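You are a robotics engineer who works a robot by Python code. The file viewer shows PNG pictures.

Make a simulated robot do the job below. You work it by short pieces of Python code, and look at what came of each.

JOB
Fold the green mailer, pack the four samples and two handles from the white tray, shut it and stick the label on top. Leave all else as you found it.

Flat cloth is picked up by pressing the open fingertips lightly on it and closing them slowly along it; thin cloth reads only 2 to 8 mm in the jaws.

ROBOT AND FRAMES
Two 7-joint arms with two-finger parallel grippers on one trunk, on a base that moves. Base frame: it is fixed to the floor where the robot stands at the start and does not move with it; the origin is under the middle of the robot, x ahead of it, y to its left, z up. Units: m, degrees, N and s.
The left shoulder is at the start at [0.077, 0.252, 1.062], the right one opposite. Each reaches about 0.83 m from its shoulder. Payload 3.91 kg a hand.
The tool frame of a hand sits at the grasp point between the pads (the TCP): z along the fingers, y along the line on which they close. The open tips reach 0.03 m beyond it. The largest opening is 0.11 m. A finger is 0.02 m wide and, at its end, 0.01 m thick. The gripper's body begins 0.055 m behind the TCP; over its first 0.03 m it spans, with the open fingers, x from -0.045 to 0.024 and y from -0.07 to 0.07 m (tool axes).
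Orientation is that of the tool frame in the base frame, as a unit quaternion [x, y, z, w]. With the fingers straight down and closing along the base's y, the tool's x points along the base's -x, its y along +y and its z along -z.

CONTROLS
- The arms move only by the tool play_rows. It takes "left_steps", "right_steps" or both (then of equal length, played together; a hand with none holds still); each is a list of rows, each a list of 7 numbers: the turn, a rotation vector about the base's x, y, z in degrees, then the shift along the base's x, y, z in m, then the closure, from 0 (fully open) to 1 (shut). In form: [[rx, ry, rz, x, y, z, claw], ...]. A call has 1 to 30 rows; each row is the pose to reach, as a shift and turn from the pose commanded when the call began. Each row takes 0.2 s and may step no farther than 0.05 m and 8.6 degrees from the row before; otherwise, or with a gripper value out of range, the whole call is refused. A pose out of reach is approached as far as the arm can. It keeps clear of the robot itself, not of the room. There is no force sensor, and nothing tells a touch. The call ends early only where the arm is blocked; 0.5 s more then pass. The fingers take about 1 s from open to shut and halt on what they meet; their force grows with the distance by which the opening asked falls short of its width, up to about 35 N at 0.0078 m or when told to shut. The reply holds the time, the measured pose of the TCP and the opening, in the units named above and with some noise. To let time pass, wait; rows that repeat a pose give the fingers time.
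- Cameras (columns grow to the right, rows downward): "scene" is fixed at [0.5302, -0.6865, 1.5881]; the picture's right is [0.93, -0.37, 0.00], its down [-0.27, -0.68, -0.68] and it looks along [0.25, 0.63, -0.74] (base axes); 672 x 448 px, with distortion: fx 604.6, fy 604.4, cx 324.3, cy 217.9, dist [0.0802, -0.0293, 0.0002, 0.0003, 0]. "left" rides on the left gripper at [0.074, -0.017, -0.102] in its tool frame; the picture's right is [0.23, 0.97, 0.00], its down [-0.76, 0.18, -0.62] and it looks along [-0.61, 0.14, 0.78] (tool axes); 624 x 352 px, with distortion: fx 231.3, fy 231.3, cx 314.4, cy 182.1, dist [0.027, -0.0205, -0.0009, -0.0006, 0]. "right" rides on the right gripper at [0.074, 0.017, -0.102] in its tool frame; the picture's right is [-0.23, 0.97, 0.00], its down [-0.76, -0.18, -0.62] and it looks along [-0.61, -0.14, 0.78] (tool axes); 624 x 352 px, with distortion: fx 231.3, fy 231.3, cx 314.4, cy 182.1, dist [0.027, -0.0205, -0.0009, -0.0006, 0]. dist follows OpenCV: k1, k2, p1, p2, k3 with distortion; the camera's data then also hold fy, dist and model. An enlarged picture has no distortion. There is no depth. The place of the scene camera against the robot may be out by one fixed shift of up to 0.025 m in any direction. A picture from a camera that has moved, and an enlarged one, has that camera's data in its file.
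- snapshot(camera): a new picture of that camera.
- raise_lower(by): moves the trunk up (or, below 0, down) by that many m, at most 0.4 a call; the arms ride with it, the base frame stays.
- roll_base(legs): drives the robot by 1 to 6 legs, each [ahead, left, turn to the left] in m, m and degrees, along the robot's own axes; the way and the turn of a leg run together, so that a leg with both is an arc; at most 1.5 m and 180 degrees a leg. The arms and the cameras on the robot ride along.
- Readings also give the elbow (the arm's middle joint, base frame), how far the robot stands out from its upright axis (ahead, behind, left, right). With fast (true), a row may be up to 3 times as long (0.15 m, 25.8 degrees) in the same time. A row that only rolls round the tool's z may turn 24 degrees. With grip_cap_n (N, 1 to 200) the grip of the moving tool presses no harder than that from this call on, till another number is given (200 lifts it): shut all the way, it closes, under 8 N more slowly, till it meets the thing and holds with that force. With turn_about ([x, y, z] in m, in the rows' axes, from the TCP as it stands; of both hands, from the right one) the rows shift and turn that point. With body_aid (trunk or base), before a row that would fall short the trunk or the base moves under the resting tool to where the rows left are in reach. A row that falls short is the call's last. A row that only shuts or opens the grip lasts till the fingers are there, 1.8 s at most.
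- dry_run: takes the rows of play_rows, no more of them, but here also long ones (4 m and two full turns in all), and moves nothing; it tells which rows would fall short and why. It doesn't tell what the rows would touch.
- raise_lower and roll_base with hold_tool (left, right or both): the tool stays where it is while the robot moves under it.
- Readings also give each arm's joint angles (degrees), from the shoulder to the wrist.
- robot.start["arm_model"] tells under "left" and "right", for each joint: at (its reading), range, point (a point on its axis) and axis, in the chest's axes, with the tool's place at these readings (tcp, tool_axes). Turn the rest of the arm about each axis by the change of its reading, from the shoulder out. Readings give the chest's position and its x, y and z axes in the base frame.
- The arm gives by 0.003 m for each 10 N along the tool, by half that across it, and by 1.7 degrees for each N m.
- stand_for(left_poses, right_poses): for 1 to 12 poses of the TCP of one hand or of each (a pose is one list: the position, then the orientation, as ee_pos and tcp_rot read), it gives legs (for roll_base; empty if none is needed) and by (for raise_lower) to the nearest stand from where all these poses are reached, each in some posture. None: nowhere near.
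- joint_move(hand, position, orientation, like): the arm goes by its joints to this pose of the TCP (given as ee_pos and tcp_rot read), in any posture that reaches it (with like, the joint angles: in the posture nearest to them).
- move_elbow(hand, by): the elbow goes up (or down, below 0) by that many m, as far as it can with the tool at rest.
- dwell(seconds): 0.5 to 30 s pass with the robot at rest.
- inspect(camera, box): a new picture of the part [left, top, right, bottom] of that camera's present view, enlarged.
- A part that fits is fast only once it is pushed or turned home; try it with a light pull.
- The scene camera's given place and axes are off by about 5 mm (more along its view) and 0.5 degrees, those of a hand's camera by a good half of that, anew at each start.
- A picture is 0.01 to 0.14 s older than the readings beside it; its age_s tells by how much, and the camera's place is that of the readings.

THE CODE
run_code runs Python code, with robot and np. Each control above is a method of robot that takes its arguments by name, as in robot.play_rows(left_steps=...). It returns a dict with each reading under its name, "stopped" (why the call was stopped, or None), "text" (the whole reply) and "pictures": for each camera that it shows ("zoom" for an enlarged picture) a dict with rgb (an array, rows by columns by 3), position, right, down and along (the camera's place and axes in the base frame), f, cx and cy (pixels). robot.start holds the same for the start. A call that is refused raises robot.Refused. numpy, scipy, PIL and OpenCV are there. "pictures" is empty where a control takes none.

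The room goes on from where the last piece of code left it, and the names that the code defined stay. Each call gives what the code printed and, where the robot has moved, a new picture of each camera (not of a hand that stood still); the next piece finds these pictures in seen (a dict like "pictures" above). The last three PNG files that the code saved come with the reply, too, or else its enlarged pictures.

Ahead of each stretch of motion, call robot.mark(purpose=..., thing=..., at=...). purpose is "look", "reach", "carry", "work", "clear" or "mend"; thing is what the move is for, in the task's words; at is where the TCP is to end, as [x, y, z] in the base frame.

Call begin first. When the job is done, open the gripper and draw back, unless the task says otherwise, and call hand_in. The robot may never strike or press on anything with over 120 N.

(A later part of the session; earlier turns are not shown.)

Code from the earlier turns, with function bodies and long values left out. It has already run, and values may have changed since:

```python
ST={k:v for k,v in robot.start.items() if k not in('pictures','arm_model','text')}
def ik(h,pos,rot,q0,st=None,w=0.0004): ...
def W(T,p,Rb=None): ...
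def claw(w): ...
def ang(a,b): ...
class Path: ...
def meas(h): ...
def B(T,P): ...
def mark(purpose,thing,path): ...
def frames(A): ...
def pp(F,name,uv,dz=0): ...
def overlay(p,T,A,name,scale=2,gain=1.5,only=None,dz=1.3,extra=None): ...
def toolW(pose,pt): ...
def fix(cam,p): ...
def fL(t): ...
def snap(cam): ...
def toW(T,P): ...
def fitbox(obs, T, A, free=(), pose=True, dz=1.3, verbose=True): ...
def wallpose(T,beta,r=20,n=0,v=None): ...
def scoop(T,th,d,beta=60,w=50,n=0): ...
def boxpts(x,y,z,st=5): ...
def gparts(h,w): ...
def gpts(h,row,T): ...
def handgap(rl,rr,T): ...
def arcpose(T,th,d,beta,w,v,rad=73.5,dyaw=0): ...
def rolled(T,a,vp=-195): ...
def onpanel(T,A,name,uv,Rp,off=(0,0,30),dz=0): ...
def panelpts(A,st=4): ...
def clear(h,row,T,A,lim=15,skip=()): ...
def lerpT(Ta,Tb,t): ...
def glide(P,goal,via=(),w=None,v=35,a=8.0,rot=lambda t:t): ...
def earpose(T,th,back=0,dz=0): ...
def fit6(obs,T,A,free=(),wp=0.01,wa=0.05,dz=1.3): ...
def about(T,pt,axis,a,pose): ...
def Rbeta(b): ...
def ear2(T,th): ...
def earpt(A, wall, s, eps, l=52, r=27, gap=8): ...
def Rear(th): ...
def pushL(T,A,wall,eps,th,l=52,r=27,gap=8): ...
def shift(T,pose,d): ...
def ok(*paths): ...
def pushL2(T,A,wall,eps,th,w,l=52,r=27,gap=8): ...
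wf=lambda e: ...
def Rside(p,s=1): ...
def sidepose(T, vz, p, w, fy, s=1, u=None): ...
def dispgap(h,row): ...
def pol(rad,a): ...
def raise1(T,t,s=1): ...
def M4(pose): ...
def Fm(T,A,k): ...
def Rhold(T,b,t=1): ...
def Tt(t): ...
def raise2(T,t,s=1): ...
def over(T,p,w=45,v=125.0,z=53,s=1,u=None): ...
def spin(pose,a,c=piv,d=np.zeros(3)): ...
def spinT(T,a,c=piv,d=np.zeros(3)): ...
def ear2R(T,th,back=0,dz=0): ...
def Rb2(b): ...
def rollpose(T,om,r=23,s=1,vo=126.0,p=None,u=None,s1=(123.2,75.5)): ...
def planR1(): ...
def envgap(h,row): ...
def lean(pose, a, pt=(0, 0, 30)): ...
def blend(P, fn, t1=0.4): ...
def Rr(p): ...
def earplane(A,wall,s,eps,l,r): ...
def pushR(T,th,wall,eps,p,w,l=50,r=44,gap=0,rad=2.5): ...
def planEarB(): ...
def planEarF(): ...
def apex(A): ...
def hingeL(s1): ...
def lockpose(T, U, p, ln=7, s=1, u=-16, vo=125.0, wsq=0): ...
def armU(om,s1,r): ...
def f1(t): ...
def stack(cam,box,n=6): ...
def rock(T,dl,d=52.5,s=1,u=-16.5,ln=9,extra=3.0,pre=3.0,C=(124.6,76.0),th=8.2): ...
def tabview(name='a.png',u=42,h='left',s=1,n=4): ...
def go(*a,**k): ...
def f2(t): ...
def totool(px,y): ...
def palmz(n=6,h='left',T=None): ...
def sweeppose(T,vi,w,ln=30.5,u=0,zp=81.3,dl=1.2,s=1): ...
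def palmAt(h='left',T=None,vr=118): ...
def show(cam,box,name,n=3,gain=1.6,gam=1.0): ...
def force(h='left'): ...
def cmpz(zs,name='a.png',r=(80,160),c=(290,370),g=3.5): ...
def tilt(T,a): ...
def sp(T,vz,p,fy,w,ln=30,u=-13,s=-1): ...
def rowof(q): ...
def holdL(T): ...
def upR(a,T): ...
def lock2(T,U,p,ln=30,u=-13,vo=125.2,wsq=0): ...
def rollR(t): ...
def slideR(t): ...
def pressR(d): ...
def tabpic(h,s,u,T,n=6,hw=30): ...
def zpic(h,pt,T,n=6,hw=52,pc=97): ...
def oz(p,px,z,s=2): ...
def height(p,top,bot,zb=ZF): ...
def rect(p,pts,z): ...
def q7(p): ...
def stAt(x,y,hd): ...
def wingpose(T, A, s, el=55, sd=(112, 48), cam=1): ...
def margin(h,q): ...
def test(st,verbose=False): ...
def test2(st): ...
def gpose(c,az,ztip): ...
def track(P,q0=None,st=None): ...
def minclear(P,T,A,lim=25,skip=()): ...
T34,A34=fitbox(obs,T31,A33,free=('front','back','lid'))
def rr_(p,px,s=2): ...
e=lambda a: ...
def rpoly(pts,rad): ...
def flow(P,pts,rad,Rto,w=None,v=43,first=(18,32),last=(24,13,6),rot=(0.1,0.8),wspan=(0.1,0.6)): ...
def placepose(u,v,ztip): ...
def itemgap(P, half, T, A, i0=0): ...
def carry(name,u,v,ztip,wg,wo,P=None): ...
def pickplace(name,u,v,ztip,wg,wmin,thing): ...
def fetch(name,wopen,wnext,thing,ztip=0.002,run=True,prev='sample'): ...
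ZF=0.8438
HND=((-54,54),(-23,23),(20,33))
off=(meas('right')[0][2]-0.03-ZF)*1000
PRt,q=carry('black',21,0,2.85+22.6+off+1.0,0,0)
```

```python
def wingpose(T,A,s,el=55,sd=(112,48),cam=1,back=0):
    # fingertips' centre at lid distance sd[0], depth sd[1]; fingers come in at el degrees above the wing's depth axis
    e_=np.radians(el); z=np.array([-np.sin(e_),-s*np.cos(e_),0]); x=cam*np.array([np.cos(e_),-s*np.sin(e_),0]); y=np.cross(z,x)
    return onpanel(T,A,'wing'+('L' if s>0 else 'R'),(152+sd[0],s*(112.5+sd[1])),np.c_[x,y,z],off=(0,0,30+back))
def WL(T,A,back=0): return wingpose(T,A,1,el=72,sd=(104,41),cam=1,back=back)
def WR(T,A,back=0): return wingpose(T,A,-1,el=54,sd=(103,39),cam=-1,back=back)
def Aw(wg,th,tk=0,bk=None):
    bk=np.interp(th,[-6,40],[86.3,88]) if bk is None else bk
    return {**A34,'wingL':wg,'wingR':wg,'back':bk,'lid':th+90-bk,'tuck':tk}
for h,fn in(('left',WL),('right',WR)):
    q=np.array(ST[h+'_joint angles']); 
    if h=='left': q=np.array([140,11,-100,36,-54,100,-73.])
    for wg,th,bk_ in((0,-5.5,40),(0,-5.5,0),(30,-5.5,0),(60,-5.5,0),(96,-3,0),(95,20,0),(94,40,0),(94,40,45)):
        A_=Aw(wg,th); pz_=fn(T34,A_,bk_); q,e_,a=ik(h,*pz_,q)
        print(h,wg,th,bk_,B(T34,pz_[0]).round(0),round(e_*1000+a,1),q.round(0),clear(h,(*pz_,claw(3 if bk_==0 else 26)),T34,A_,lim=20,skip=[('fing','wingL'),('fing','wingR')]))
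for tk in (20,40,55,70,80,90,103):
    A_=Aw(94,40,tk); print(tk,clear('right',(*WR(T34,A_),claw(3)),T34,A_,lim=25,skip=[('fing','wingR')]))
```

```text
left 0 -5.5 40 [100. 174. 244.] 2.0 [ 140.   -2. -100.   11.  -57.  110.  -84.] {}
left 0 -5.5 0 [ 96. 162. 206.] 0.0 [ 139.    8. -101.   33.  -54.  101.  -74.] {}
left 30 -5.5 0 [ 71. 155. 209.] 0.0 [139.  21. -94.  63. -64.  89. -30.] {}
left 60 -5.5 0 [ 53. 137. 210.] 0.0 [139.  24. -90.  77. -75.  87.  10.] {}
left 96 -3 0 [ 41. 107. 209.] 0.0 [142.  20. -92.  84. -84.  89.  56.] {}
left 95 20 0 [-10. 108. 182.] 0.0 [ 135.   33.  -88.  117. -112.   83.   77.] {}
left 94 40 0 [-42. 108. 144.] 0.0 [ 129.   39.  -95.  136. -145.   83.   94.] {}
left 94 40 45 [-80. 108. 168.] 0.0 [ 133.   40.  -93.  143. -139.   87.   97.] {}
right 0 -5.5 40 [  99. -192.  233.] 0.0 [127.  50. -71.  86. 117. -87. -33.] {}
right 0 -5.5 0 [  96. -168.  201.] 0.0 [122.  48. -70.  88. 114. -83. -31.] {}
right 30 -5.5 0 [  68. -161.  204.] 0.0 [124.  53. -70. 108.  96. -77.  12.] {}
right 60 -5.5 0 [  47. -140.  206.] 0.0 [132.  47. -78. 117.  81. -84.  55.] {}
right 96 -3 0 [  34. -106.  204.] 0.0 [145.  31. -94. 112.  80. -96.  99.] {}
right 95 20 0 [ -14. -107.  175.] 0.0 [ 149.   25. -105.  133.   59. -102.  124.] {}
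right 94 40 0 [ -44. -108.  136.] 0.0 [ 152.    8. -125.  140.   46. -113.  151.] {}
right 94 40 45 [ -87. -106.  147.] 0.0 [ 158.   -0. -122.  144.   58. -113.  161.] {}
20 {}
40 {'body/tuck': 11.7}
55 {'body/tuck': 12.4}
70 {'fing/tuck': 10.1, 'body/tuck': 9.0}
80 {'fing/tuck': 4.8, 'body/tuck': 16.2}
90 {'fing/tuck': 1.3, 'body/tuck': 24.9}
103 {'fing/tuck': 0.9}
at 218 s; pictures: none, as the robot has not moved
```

```python
def WL(T,A,back=0): return wingpose(T,A,1,el=62,sd=(104,40),cam=1,back=back)
def WR(T,A,back=0): return wingpose(T,A,-1,el=56,sd=(103,39),cam=-1,back=back)
for h,fn in(('left',WL),('right',WR)):
    q=np.array(ST[h+'_joint angles']); 
    if h=='left': q=np.array([140,11,-100,36,-54,100,-73.])
    for wg,th,bk_ in((0,-5.5,38),(0,-5.5,0),(45,-5.5,0),(96,-3,0),(95,20,0),(94,35,0),(94,35,40)):
        A_=Aw(wg,th); pz_=fn(T34,A_,bk_); q,e_,a=ik(h,*pz_,q)
        print(h,wg,th,bk_,B(T34,pz_[0]).round(0),round(e_*1000+a,1),q.round(0),clear(h,(*pz_,claw(3 if bk_==0 else 26)),T34,A_,lim=25,skip=[('fing','wingL'),('fing','wingR')]))
print([(tk,clear('right',(*WR(T34,Aw(94,35,tk)),claw(3)),T34,Aw(94,35,tk),lim=25,skip=[('fing','wingR')])) for tk in (40,55,70,80)])
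A_=Aw(0,-5.5)
PR=Path('right'); PR.to(PR.cur[:2],w=20,n=1); gR_=WR(T34,A_,38); p0=PR.cur[0]
flow(PR,[p0+[-0.012,0,0.075],W(T34,[15,-205,232]),gR_[0]],[(0.03,0.06),(0.07,0.05)],gR_[1],w=30,first=(20,),last=(28,14),rot=(0.25,0.9),wspan=(0.3,0.8))
gL_=WL(T34,A_,38); PL=Path('left')
glide(PL,gL_,via=[W(T34,[-70,260,215]),W(T34,[50,215,255])],w=30,v=35,a=8)
print(len(PR.rows),len(PL.rows),minclear(PR,T34,A_),minclear(PL,T34,A_),min(dispgap('left',rr) for rr in PL.rows))
print([t[0] for t in track(PL)],track(PL)[-1],[t[0] for t in track(PR)]); print(ok(PL,PR))
```

```text
left 0 -5.5 38 [ 99. 184. 238.] 0.8 [138.   2. -98.  11. -51. 110. -84.] {}
left 0 -5.5 0 [ 96. 166. 204.] 0.0 [137.  11. -98.  34. -48.  99. -75.] {}
left 45 -5.5 0 [ 58. 150. 208.] 0.0 [135.  30. -85.  80. -74.  80.  -7.] {}
left 96 -3 0 [ 37. 106. 207.] 0.0 [139.  24. -89.  95. -95.  86.  63.] {}
left 95 20 0 [-13. 107. 179.] 0.0 [ 134.   35.  -89.  124. -125.   82.   84.] {}
left 94 35 0 [-37. 108. 150.] 0.0 [ 130.   38.  -98.  137. -151.   84.   97.] {}
left 94 35 40 [-73. 107. 169.] 0.0 [ 134.   39.  -97.  143. -146.   88.   99.] {}
right 0 -5.5 38 [  99. -189.  233.] 0.0 [128.  49. -73.  85. 117. -88. -32.] {}
right 0 -5.5 0 [  96. -168.  202.] 0.0 [124.  48. -72.  88. 114. -84. -31.] {}
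right 45 -5.5 0 [  57. -151.  205.] 0.0 [128.  50. -74. 112.  89. -80.  33.] {}
right 96 -3 0 [  35. -106.  205.] 0.0 [145.  31. -94. 111.  81. -96.  98.] {}
right 95 20 0 [ -13. -107.  176.] 0.0 [ 148.   26. -104.  132.   61. -101.  122.] {}
right 94 35 0 [ -37. -108.  147.] 0.0 [ 151.   15. -118.  139.   49. -109.  141.] {}
right 94 35 40 [ -74. -107.  162.] 0.0 [ 157.   10. -115.  143.   59. -109.  149.] {}
[(40, {'body/tuck': 8.4}), (55, {'fing/tuck': 22.8, 'body/tuck': 9.5}), (70, {'fing/tuck': 7.7, 'body/tuck': 8.1}), (80, {'fing/tuck': 2.6, 'body/tuck': 15.8})]
11 14 ({'body/lid': (10.6, 0), 'wrist/lid': (19.0, 0), 'wrist/tuck': (16.0, 0), 'fing/wingR': (6.4, 9)}, {'tray': 209.0, 'card': 139.0, 'table': 30.2}) ({'fing/wingL': (14.8, 12)}, {'tray': 497.0, 'card': 396.0, 'table': 121.2}) 168.71463517534903
[np.float64(0.0), np.float64(0.0), np.float64(0.0), np.float64(0.0), np.float64(0.0), np.float64(0.0), np.float64(0.0), np.float64(0.0), np.float64(0.0), np.float64(0.0), np.float64(0.0), np.float64(0.0), np.float64(0.0), np.float64(0.8)] (np.float64(0.8), array([138.,   2., -97.,  11., -51., 110., -84.])) [np.float64(0.0), np.float64(0.0), np.float64(0.0), np.float64(0.0), np.float64(0.0), np.float64(0.0), np.float64(0.0), np.float64(0.0), np.float64(0.0), np.float64(0.0), np.float64(0.0)]
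True
at 218 s; pictures: scene
```

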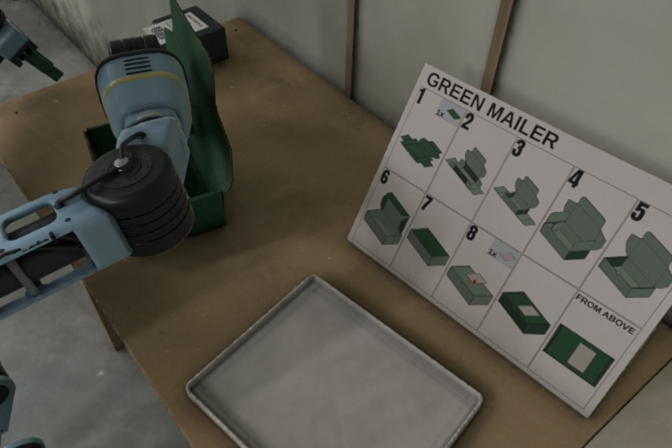

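```python
PR=Path('right'); PR.to(PR.cur[:2],w=20,n=1); gR_=WR(T34,A_,46); p0=PR.cur[0]
flow(PR,[p0+[-0.014,0,0.075],W(T34,[15,-205,245]),gR_[0]],[(0.03,0.06),(0.06,0.05)],gR_[1],w=30,first=(20,),last=(28,14),rot=(0.25,0.9),wspan=(0.3,0.8))
gL_=WL(T34,A_,44); gL_=about(T34,B(T34,toolW(gL_,(0,0,30))),[0,1,0],-11,gL_); PL=Path('left')
glide(PL,gL_,via=[W(T34,[-70,260,215]),W(T34,[50,215,258])],w=30,v=35,a=8)
print(len(PR.rows),len(PL.rows),minclear(PR,T34,A_),minclear(PL,T34,A_),track(PL)[-1])
mark('reach','lid wings of the green mailer',PR)
r=go(PL,PR)
pr=fix('right',snap('right')); pl=fix('left',snap('left'))
overlay(pr,T34,A34,'r.png',only=['lid','tuck','wingR','back','s1R','base']); overlay(pl,T34,A34,'l.png',only=['lid','tuck','wingL','back','s1L','base'])
overlay(fix('scene',snap('scene')),T34,A34,'s.png',only=['lid','tuck','wingL','wingR','back','front'])
```

```text
12 14 ({'body/lid': (10.6, 0), 'wrist/lid': (19.0, 0), 'wrist/tuck': (16.0, 0), 'fing/wingR': (14.6, 10)}, {'tray': 212.0, 'card': 140.0, 'table': 30.2}) ({'fing/wingL': (18.2, 13)}, {'tray': 504.0, 'card': 413.0, 'table': 121.1}) (np.float64(0.0), array([138.,  20., -89.,  47., -57.,  93., -73.]))
left tcp(box) [ 97.1 187.1 243.8] dev mm [2.2 0.5 0.9] deg [ 0.05  0.37 -0.16] w 30.0 q [133.  19. -75.  45. -69.  98. -72.]
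right tcp(box) [  99.2 -195.   239.8] dev mm [-0.4 -1.7  0.2] deg [-0.12  0.03  0.1 ] w 29.4 q [132.  50. -78.  84. 120. -87. -34.]
at 221 s; pictures: scene, right, left, r.png, l.png, s.png
```

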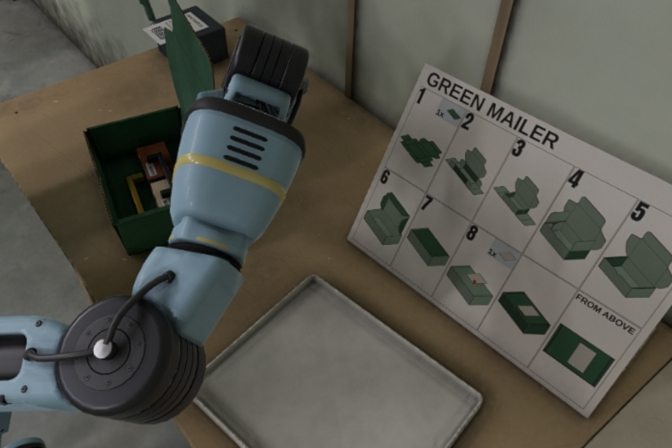

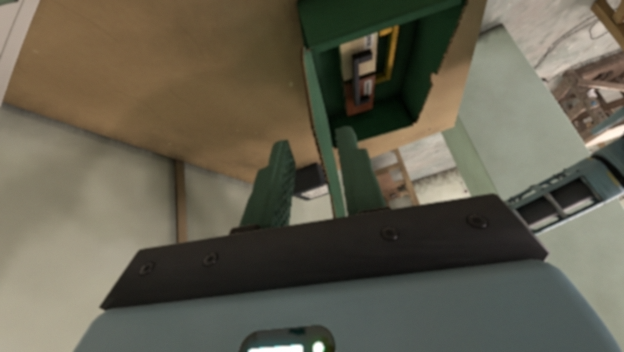

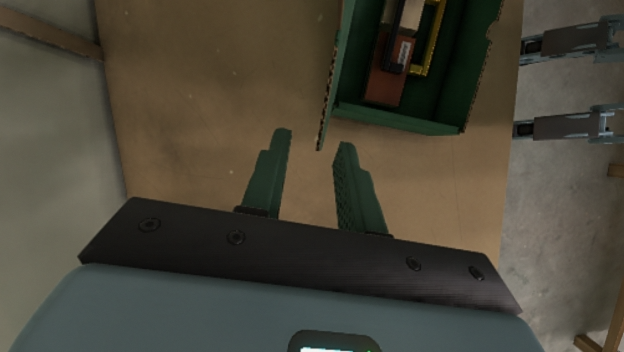

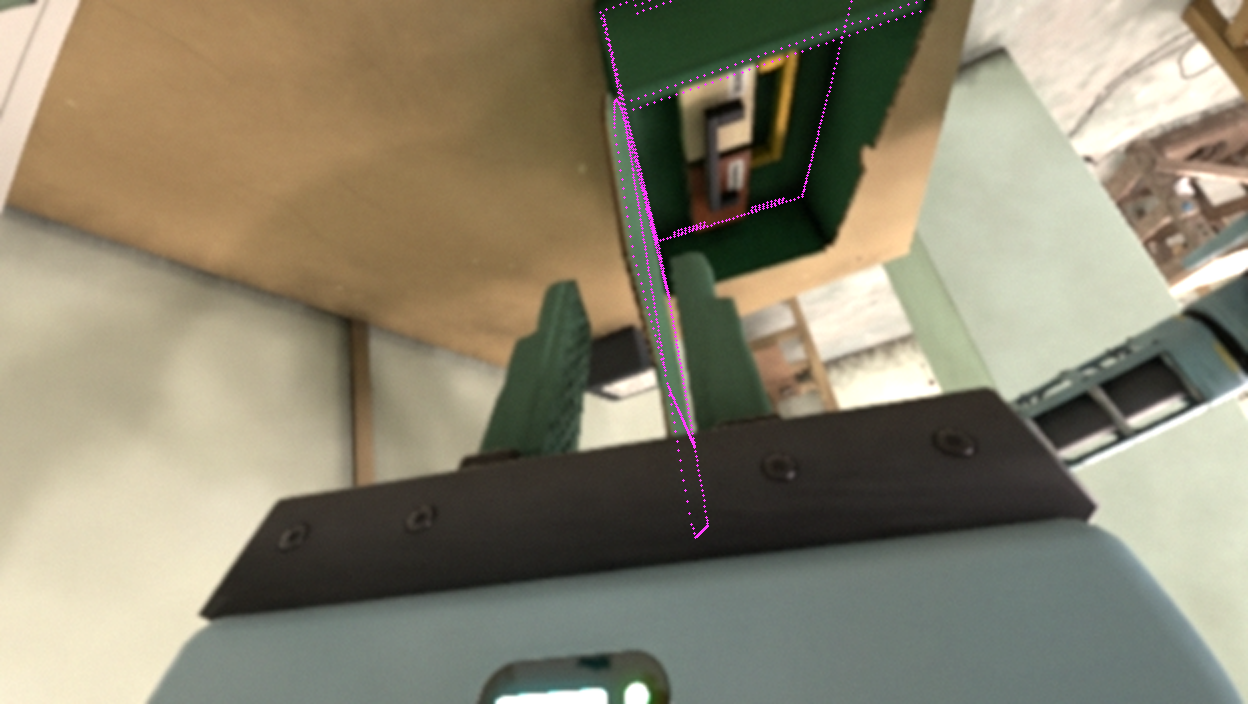

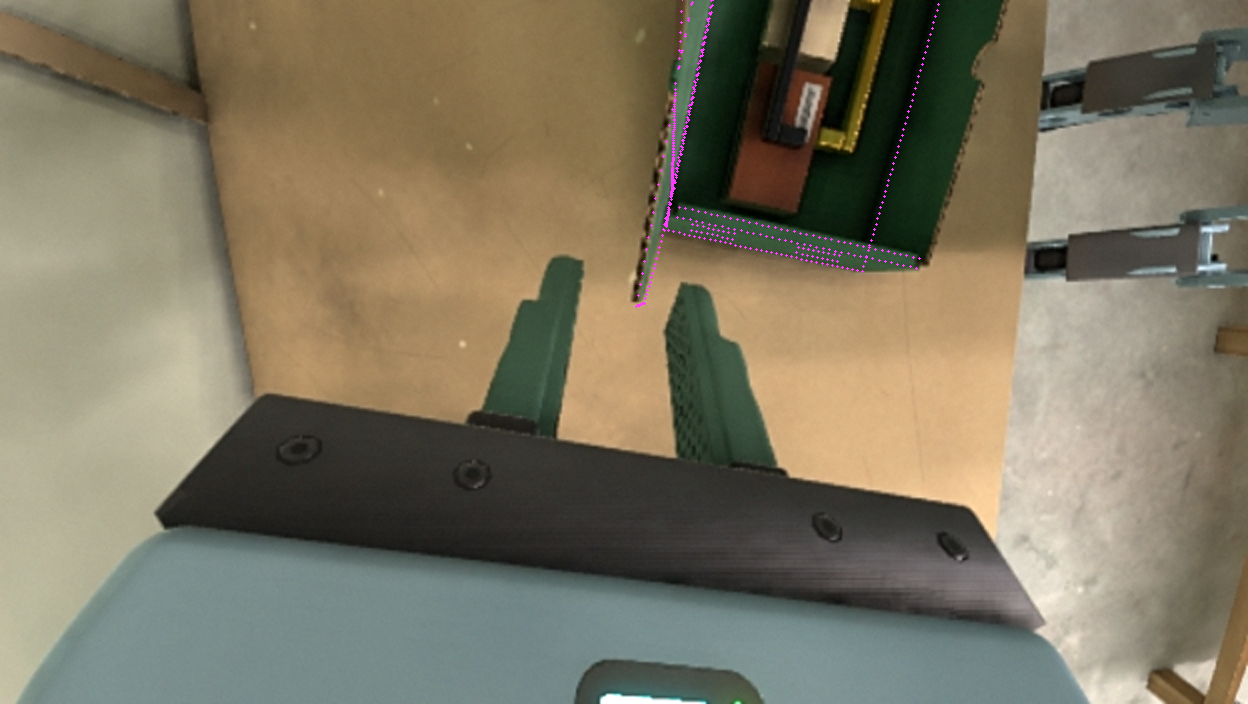

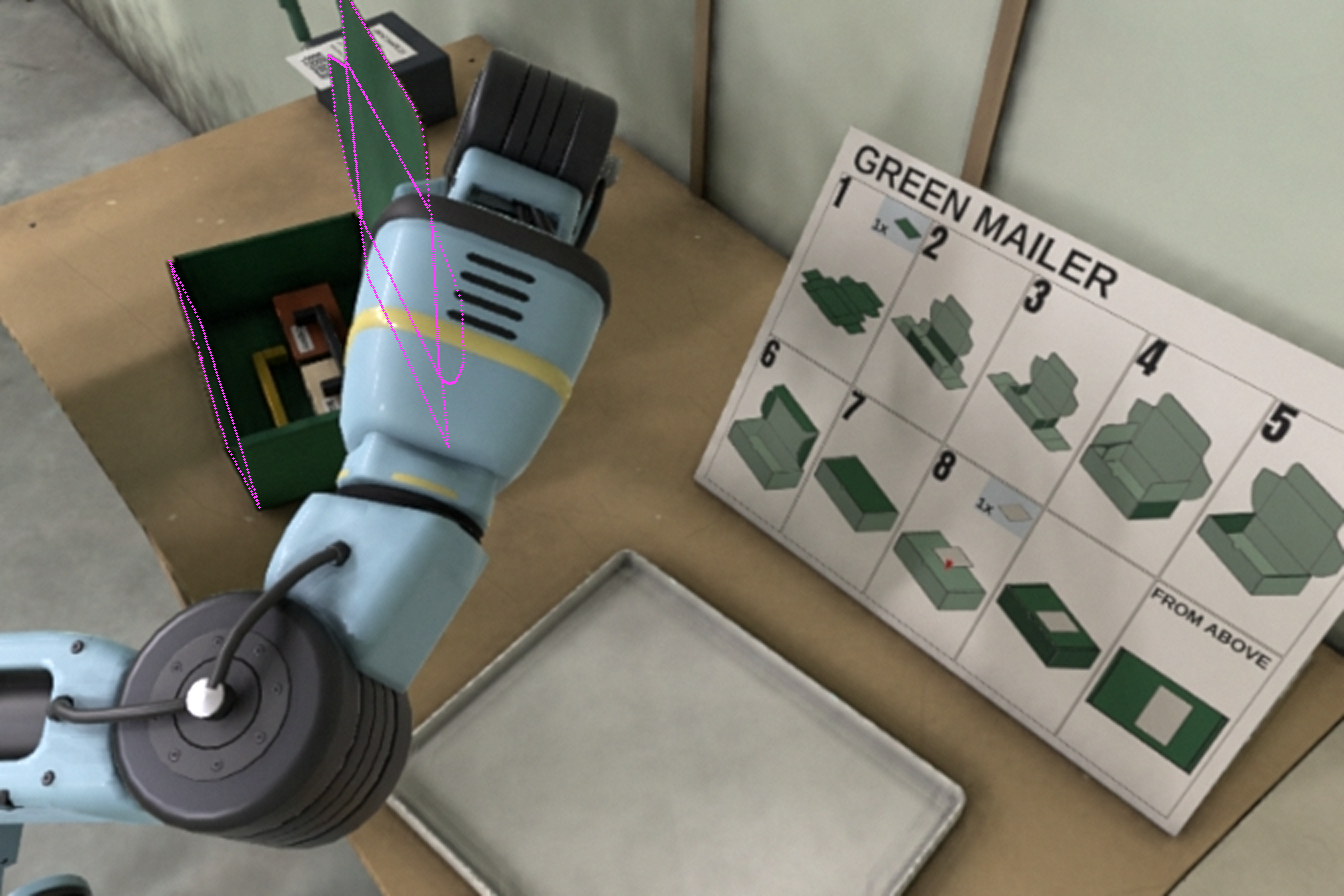

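```python
A0w={**Aw(0,-5.7),'wingL':0,'wingR':0}
PL=Path('left'); PR=Path('right')
PL.to(WL(T34,A0w),w=22,n=3); PR.to(WR(T34,A0w),w=22,n=3)
mark('reach','lid wings of the green mailer',PR)
go(PL,PR,quiet=True)
PL=Path('left'); PR=Path('right'); PL.to(PL.cur[:2],w=0,n=1); PR.to(PR.cur[:2],w=0,n=1)
r=go(PL,PR,check=False)
seq=[(3,-5.7),(10,-5.7)]+[(a,-5.7) for a in np.arange(18,75,8)]+[(82,-5),(89,-3),(94,1.5),(96,8.5),(96,16),(95,23.5),(94.5,30.5),(94,35)]
PL=Path('left'); PR=Path('right')
for wg,th in seq:
    A_=Aw(wg,th); PL.add(*WL(T34,A_),1.0); PR.add(*WR(T34,A_),1.0)
print(len(seq),[round(ang(a[1],b[1]),1) for a,b in zip(PL.rows,PL.rows[1:])],round(min(handgap(a,b,T34) for a,b in zip(PL.rows,PR.rows))))
print(ok(PL,PR))
```

```text
left tcp(box) [ 95.7 168.2 204.3] dev mm [-1.   2.3  0.1] deg [-0.09 -0.16 -0.23] w 2.1 q [130.  11. -77.  34. -68. 104. -72.]
right tcp(box) [  97.2 -167.1  201.2] dev mm [ 0.8  0.5 -0.4] deg [0.05 0.13 0.19] w 2.1 q [129.  48. -80.  88. 118. -81. -33.]
18 [np.float64(7.0), np.float64(8.0), np.float64(8.0), np.float64(8.0), np.float64(8.0), np.float64(8.0), np.float64(8.0), np.float64(8.0), np.float64(8.0), np.float64(8.0), np.float64(7.3), np.float64(6.7), np.float64(7.3), np.float64(7.5), np.float64(7.6), np.float64(7.0), np.float64(4.5)] 66
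True
at 223 s; pictures: scene, right, left
```

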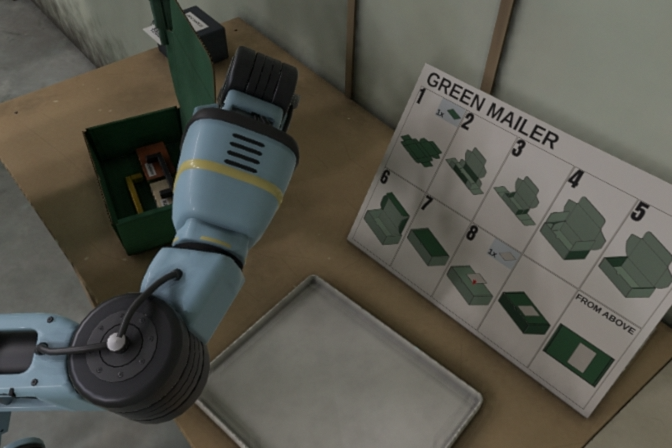

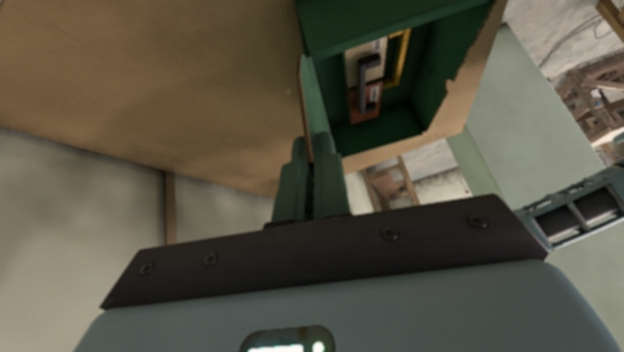

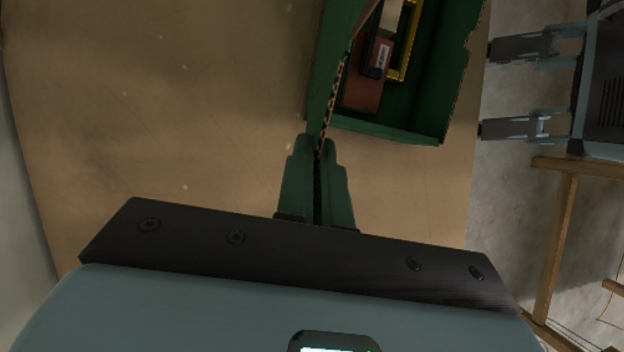

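```python
rowsL=PL.rows; rowsR=PR.rows
PL=Path('left'); PR=Path('right')
for a,b in zip(rowsL[:13],rowsR[:13]): PL.add(*a); PR.add(*b)
mark('work','fold the lid wings of the green mailer',PR)
r=go(PL,PR)
A35=Aw(*seq[12])
pr=fix('right',snap('right')); pl=fix('left',snap('left'))
overlay(pr,T34,A35,'r.png',only=['lid','tuck','wingR','back','s1R','base'],gain=1.8); overlay(pl,T34,A35,'l.png',only=['lid','tuck','wingL','back','s1L','base'],gain=1.8)
pz=show('scene',[70,20,310,260],'a.png',n=2,gain=2.0,gam=0.9)
```

```text
left tcp(box) [ 26.5 108.7 204.4] dev mm [0.5 0.5 1. ] deg [-0.03 -0.1   0.01] w 2.1 q [143.  28. -93. 102. -97.  80.  66.]
right tcp(box) [  25.  -107.5  201.9] dev mm [0.6 0.6 1.2] deg [0.06 0.11 0.01] w 2.1 q [148.  32. -96. 117.  78. -94. 101.]
at 226 s; pictures: scene, right, left, r.png, l.png, a.png
```

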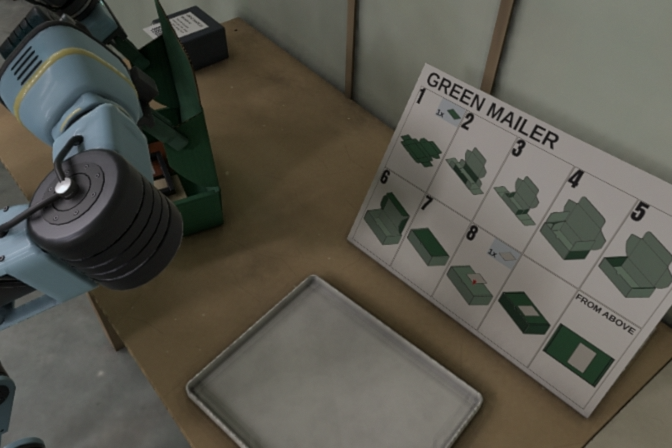

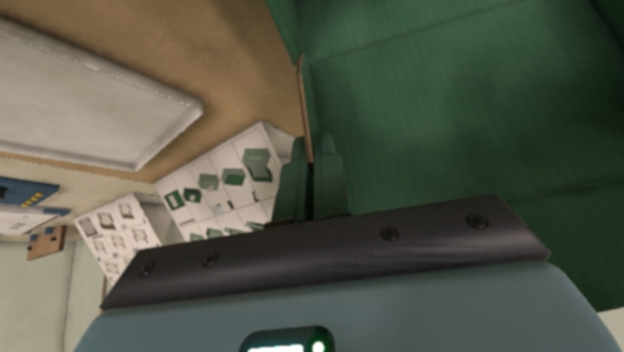

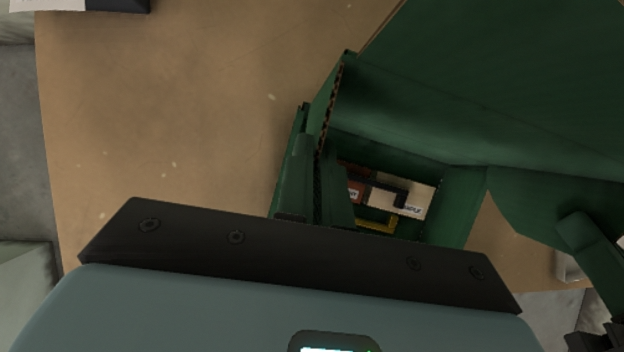

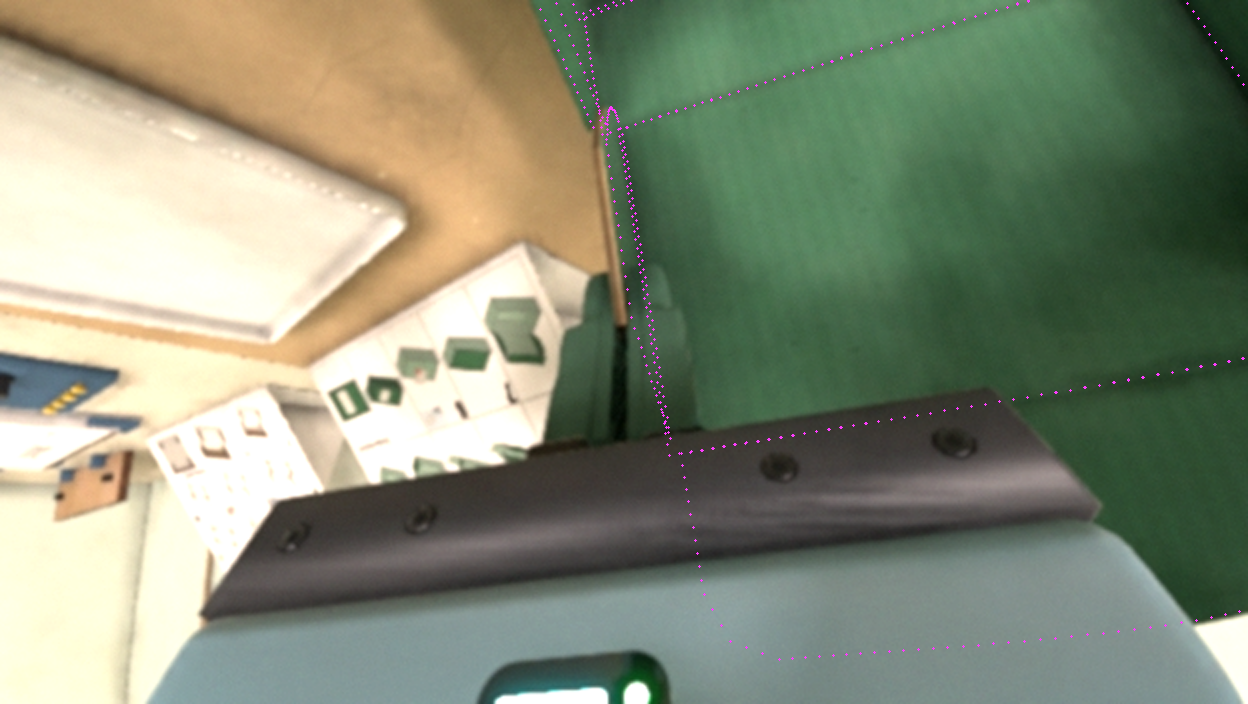

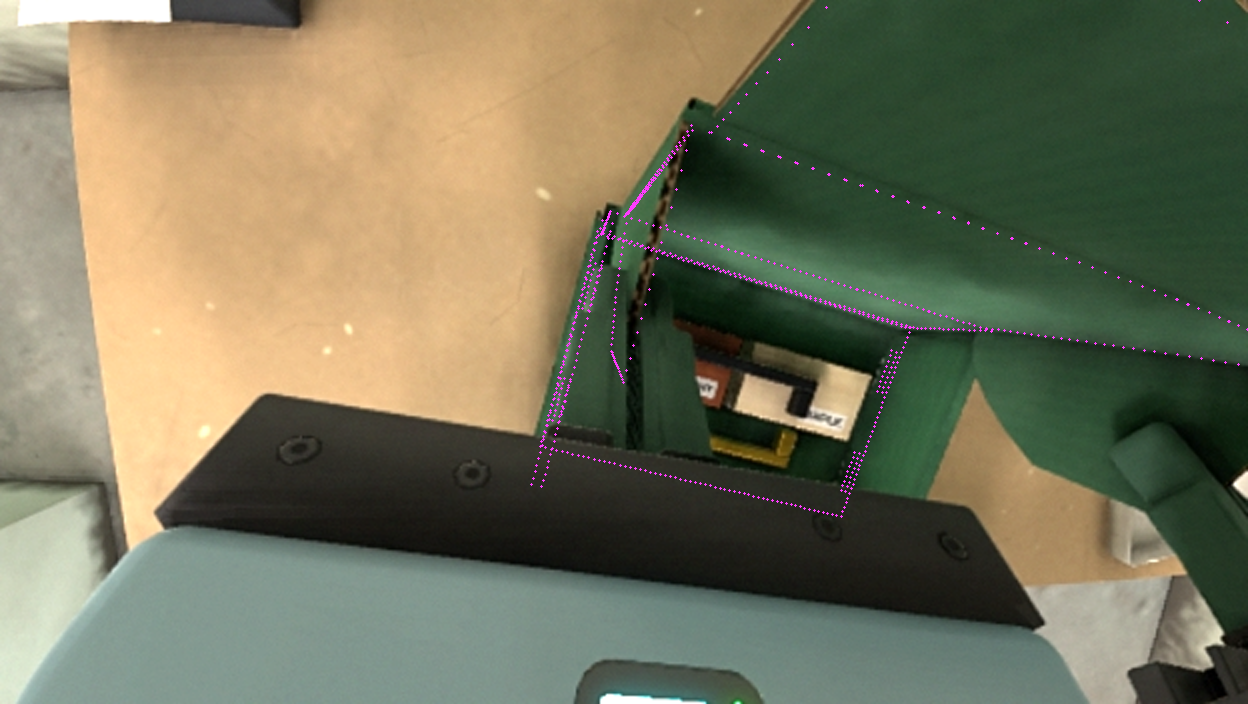

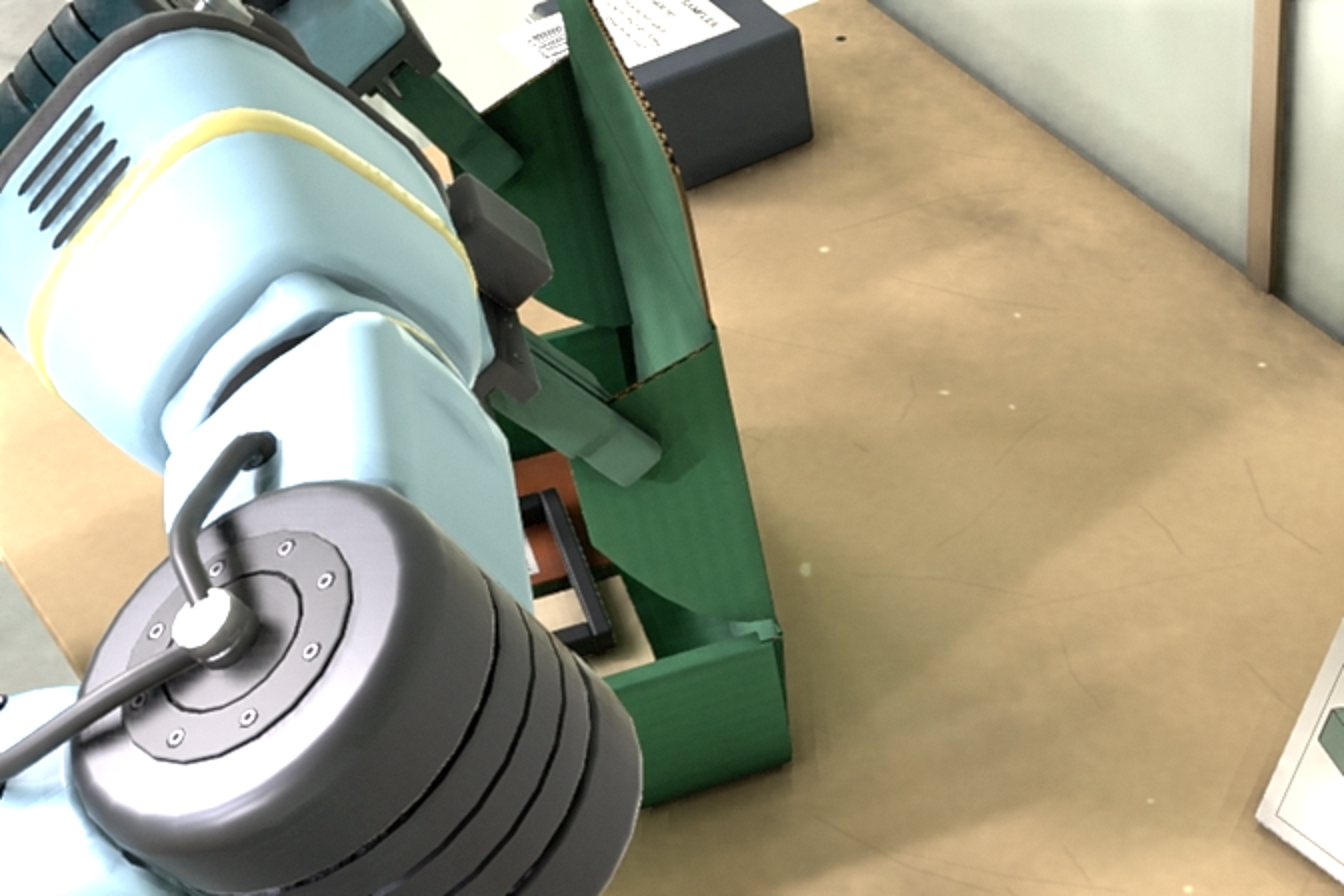

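```python
PL=Path('left'); PR=Path('right')
for a,b in zip(rowsL[13:],rowsR[13:]): PL.add(*a); PR.add(*b)
mark('work','lead the lid wings into the green mailer',PR)
r=go(PL,PR)
A35=Aw(*seq[-1])
pr=fix('right',snap('right')); pl=fix('left',snap('left'))
overlay(pr,T34,A35,'r.png',only=['lid','tuck','wingR','back','s1R','base'],gain=1.8); overlay(pl,T34,A35,'l.png',only=['lid','tuck','wingL','back','s1L','base'],gain=1.8)
pz=show('scene',[60,60,270,270],'a.png',n=2,gain=2.0,gam=0.9)
```

```text
left tcp(box) [-38.2 109.4 151.3] dev mm [-1.   1.1  0.9] deg [-0.1  -0.26  0.03] w 2.1 q [ 136.   37. -104.  137. -150.   81.  101.]
right tcp(box) [ -36.3 -107.4  150. ] dev mm [0.9 0.7 2.7] deg [ 0.18  0.29 -0.02] w 2.1 q [ 149.   17. -115.  139.   48. -110.  139.]
at 228 s; pictures: scene, right, left, r.png, l.png, a.png
```

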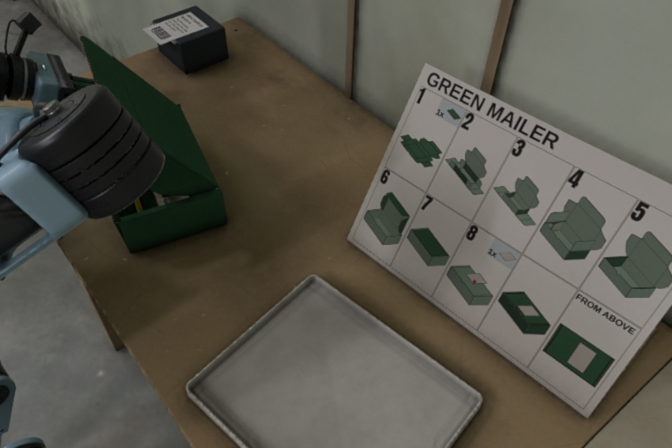

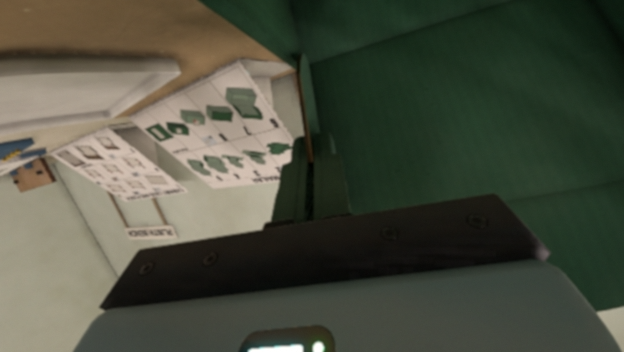

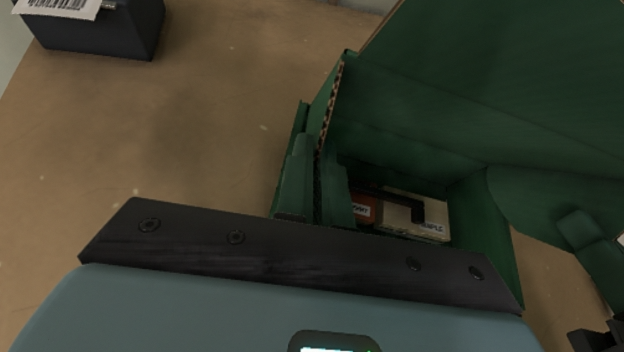

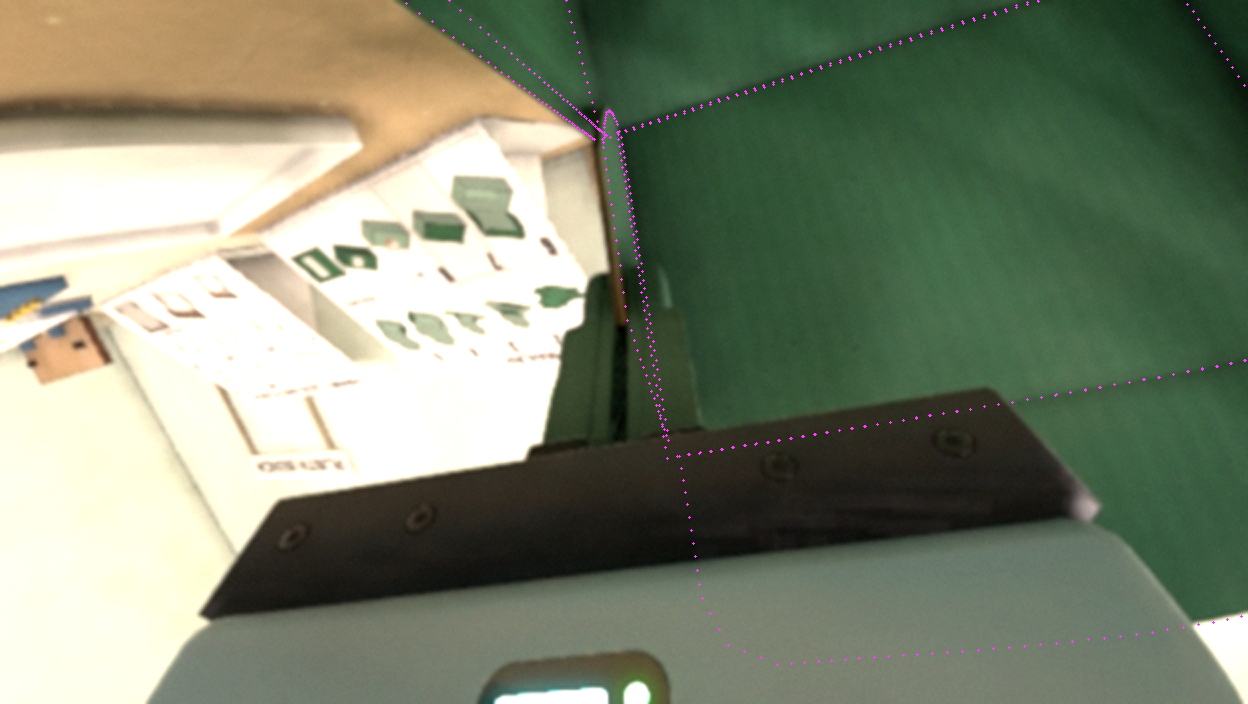

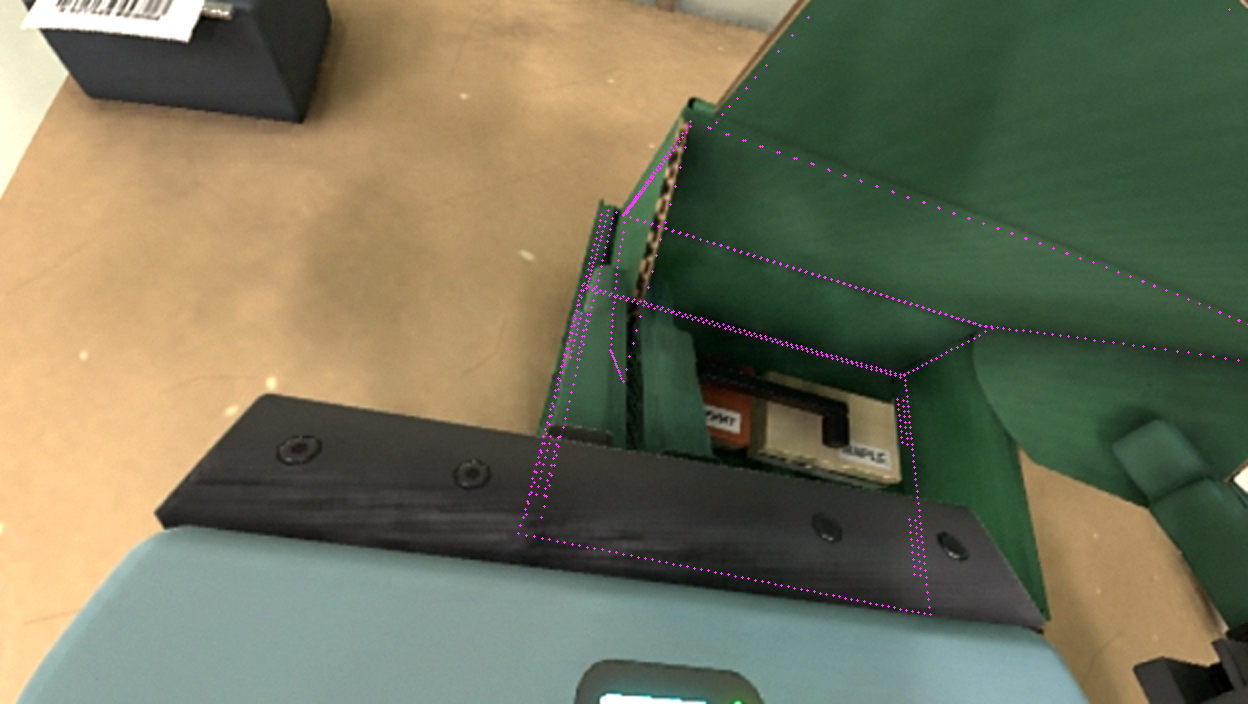

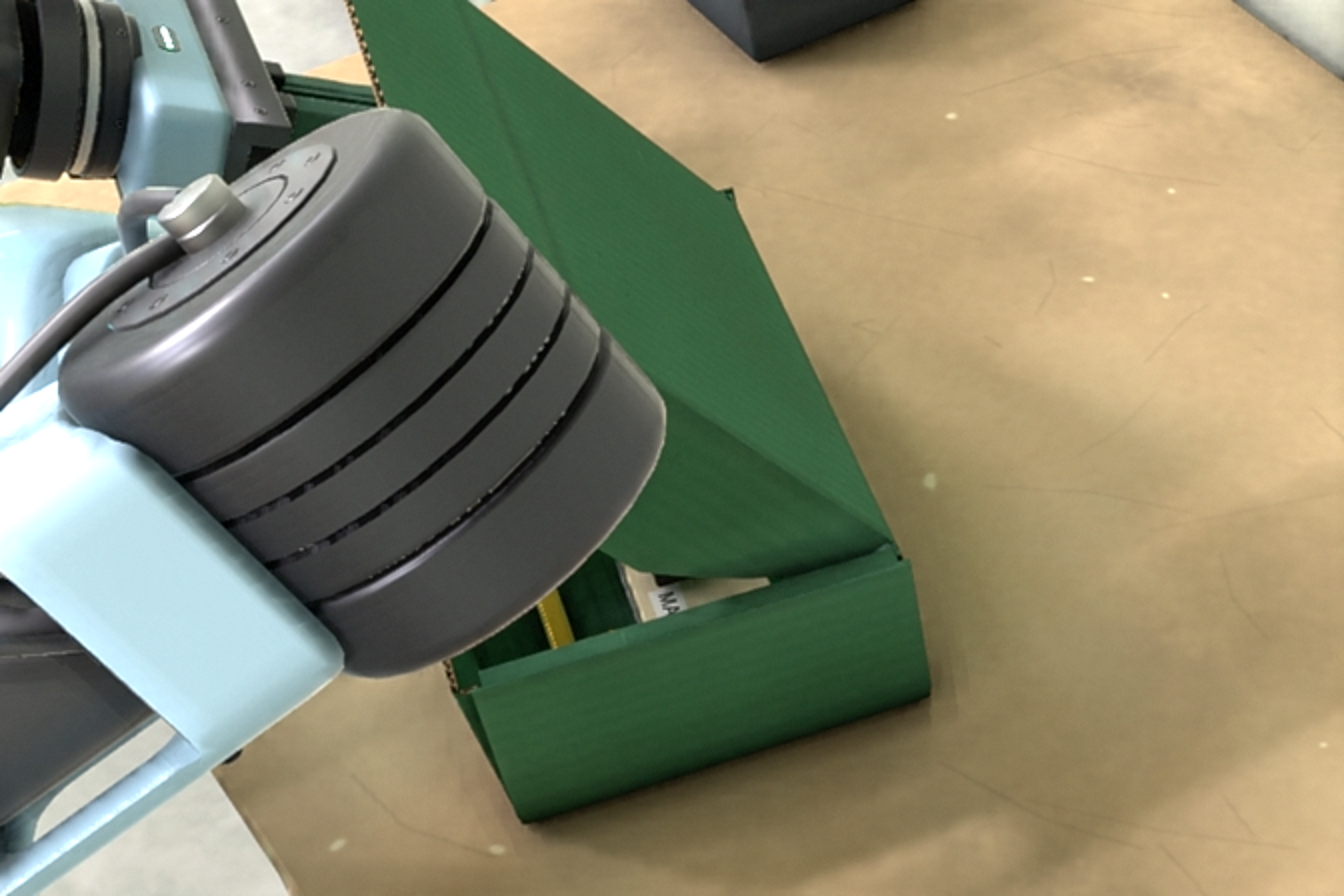

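```python
ps=fix('scene',snap('scene'))
obs=[(pz,2,[('sideR',(-80.5,-123.5),(527,823),-1.3),('sideR',(80.5,-123.5),(931,694),-1.3),('sideR',(80.5,-197.5),(909,561),-1.3),('front',(-152.5,-120.5),(454,690),0),('sideL',(80.5,197.5),(732,188),-1.3),('lid',(152,112.5),(718,192),-1.3),('wingR',(220,-176.5),(602,552),-1.3)]),
 (pl,2,[('lid',(306,112.5),(694,102),-1.3),('wingR',(220,-176.5),(1035,465),1.3),('sideL',(80.5,197.5),(602,202),-1.3)]),
 (pr,2,[('wingR',(277,-176.5),(620,325),0)])]
T36,A36=fitbox(obs,T34,A35,free=('front','back','lid','wingR'))
TB=T36
print('theta',A36['lid']+A36['back']-90)
overlay(ps,T36,A36,'s.png',only=['lid','tuck','wingR','back','front','sideR'])
F=frames(A36); print('lid hinge',pp(F,'lid',(152,0)),'tuck hinge',pp(F,'tuck',(306,0)),'tip',pp(F,'tuck',(373,0)))
F=frames(A35); print('cmd model: lid hinge',B(T36,toW(T34,pp(F,'lid',(152,0)))[0]),'tuck hinge',B(T36,toW(T34,pp(F,'tuck',(306,0)))[0]))
```

```text
shift [4.1 1.7 0. ] yaw 2.17 {'front': np.float64(84.5), 'back': np.float64(96.1), 'lid': np.float64(27.3), 'wingR': np.float64(95.4)} res [-2.9  1.8  1.5  0.2  0.8 -0.9  0.2  0.5 -0.6 -0.2  1.   8.8  9.2  9.  -3.1  0.8  1.8  3.6 -1.  -1.6  7.9  4.3]
theta 33.37194694219387
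lid hinge [[71.2926  0.     74.092 ]] tuck hinge [[-13.4184   0.     202.7   ]] tip [[-50.2733   0.     258.6529]]
cmd model: lid hinge [77.6683 -1.4702 74.4469] tuck hinge [-10.662   -1.766  200.5963]
at 228 s; pictures: s.png
```

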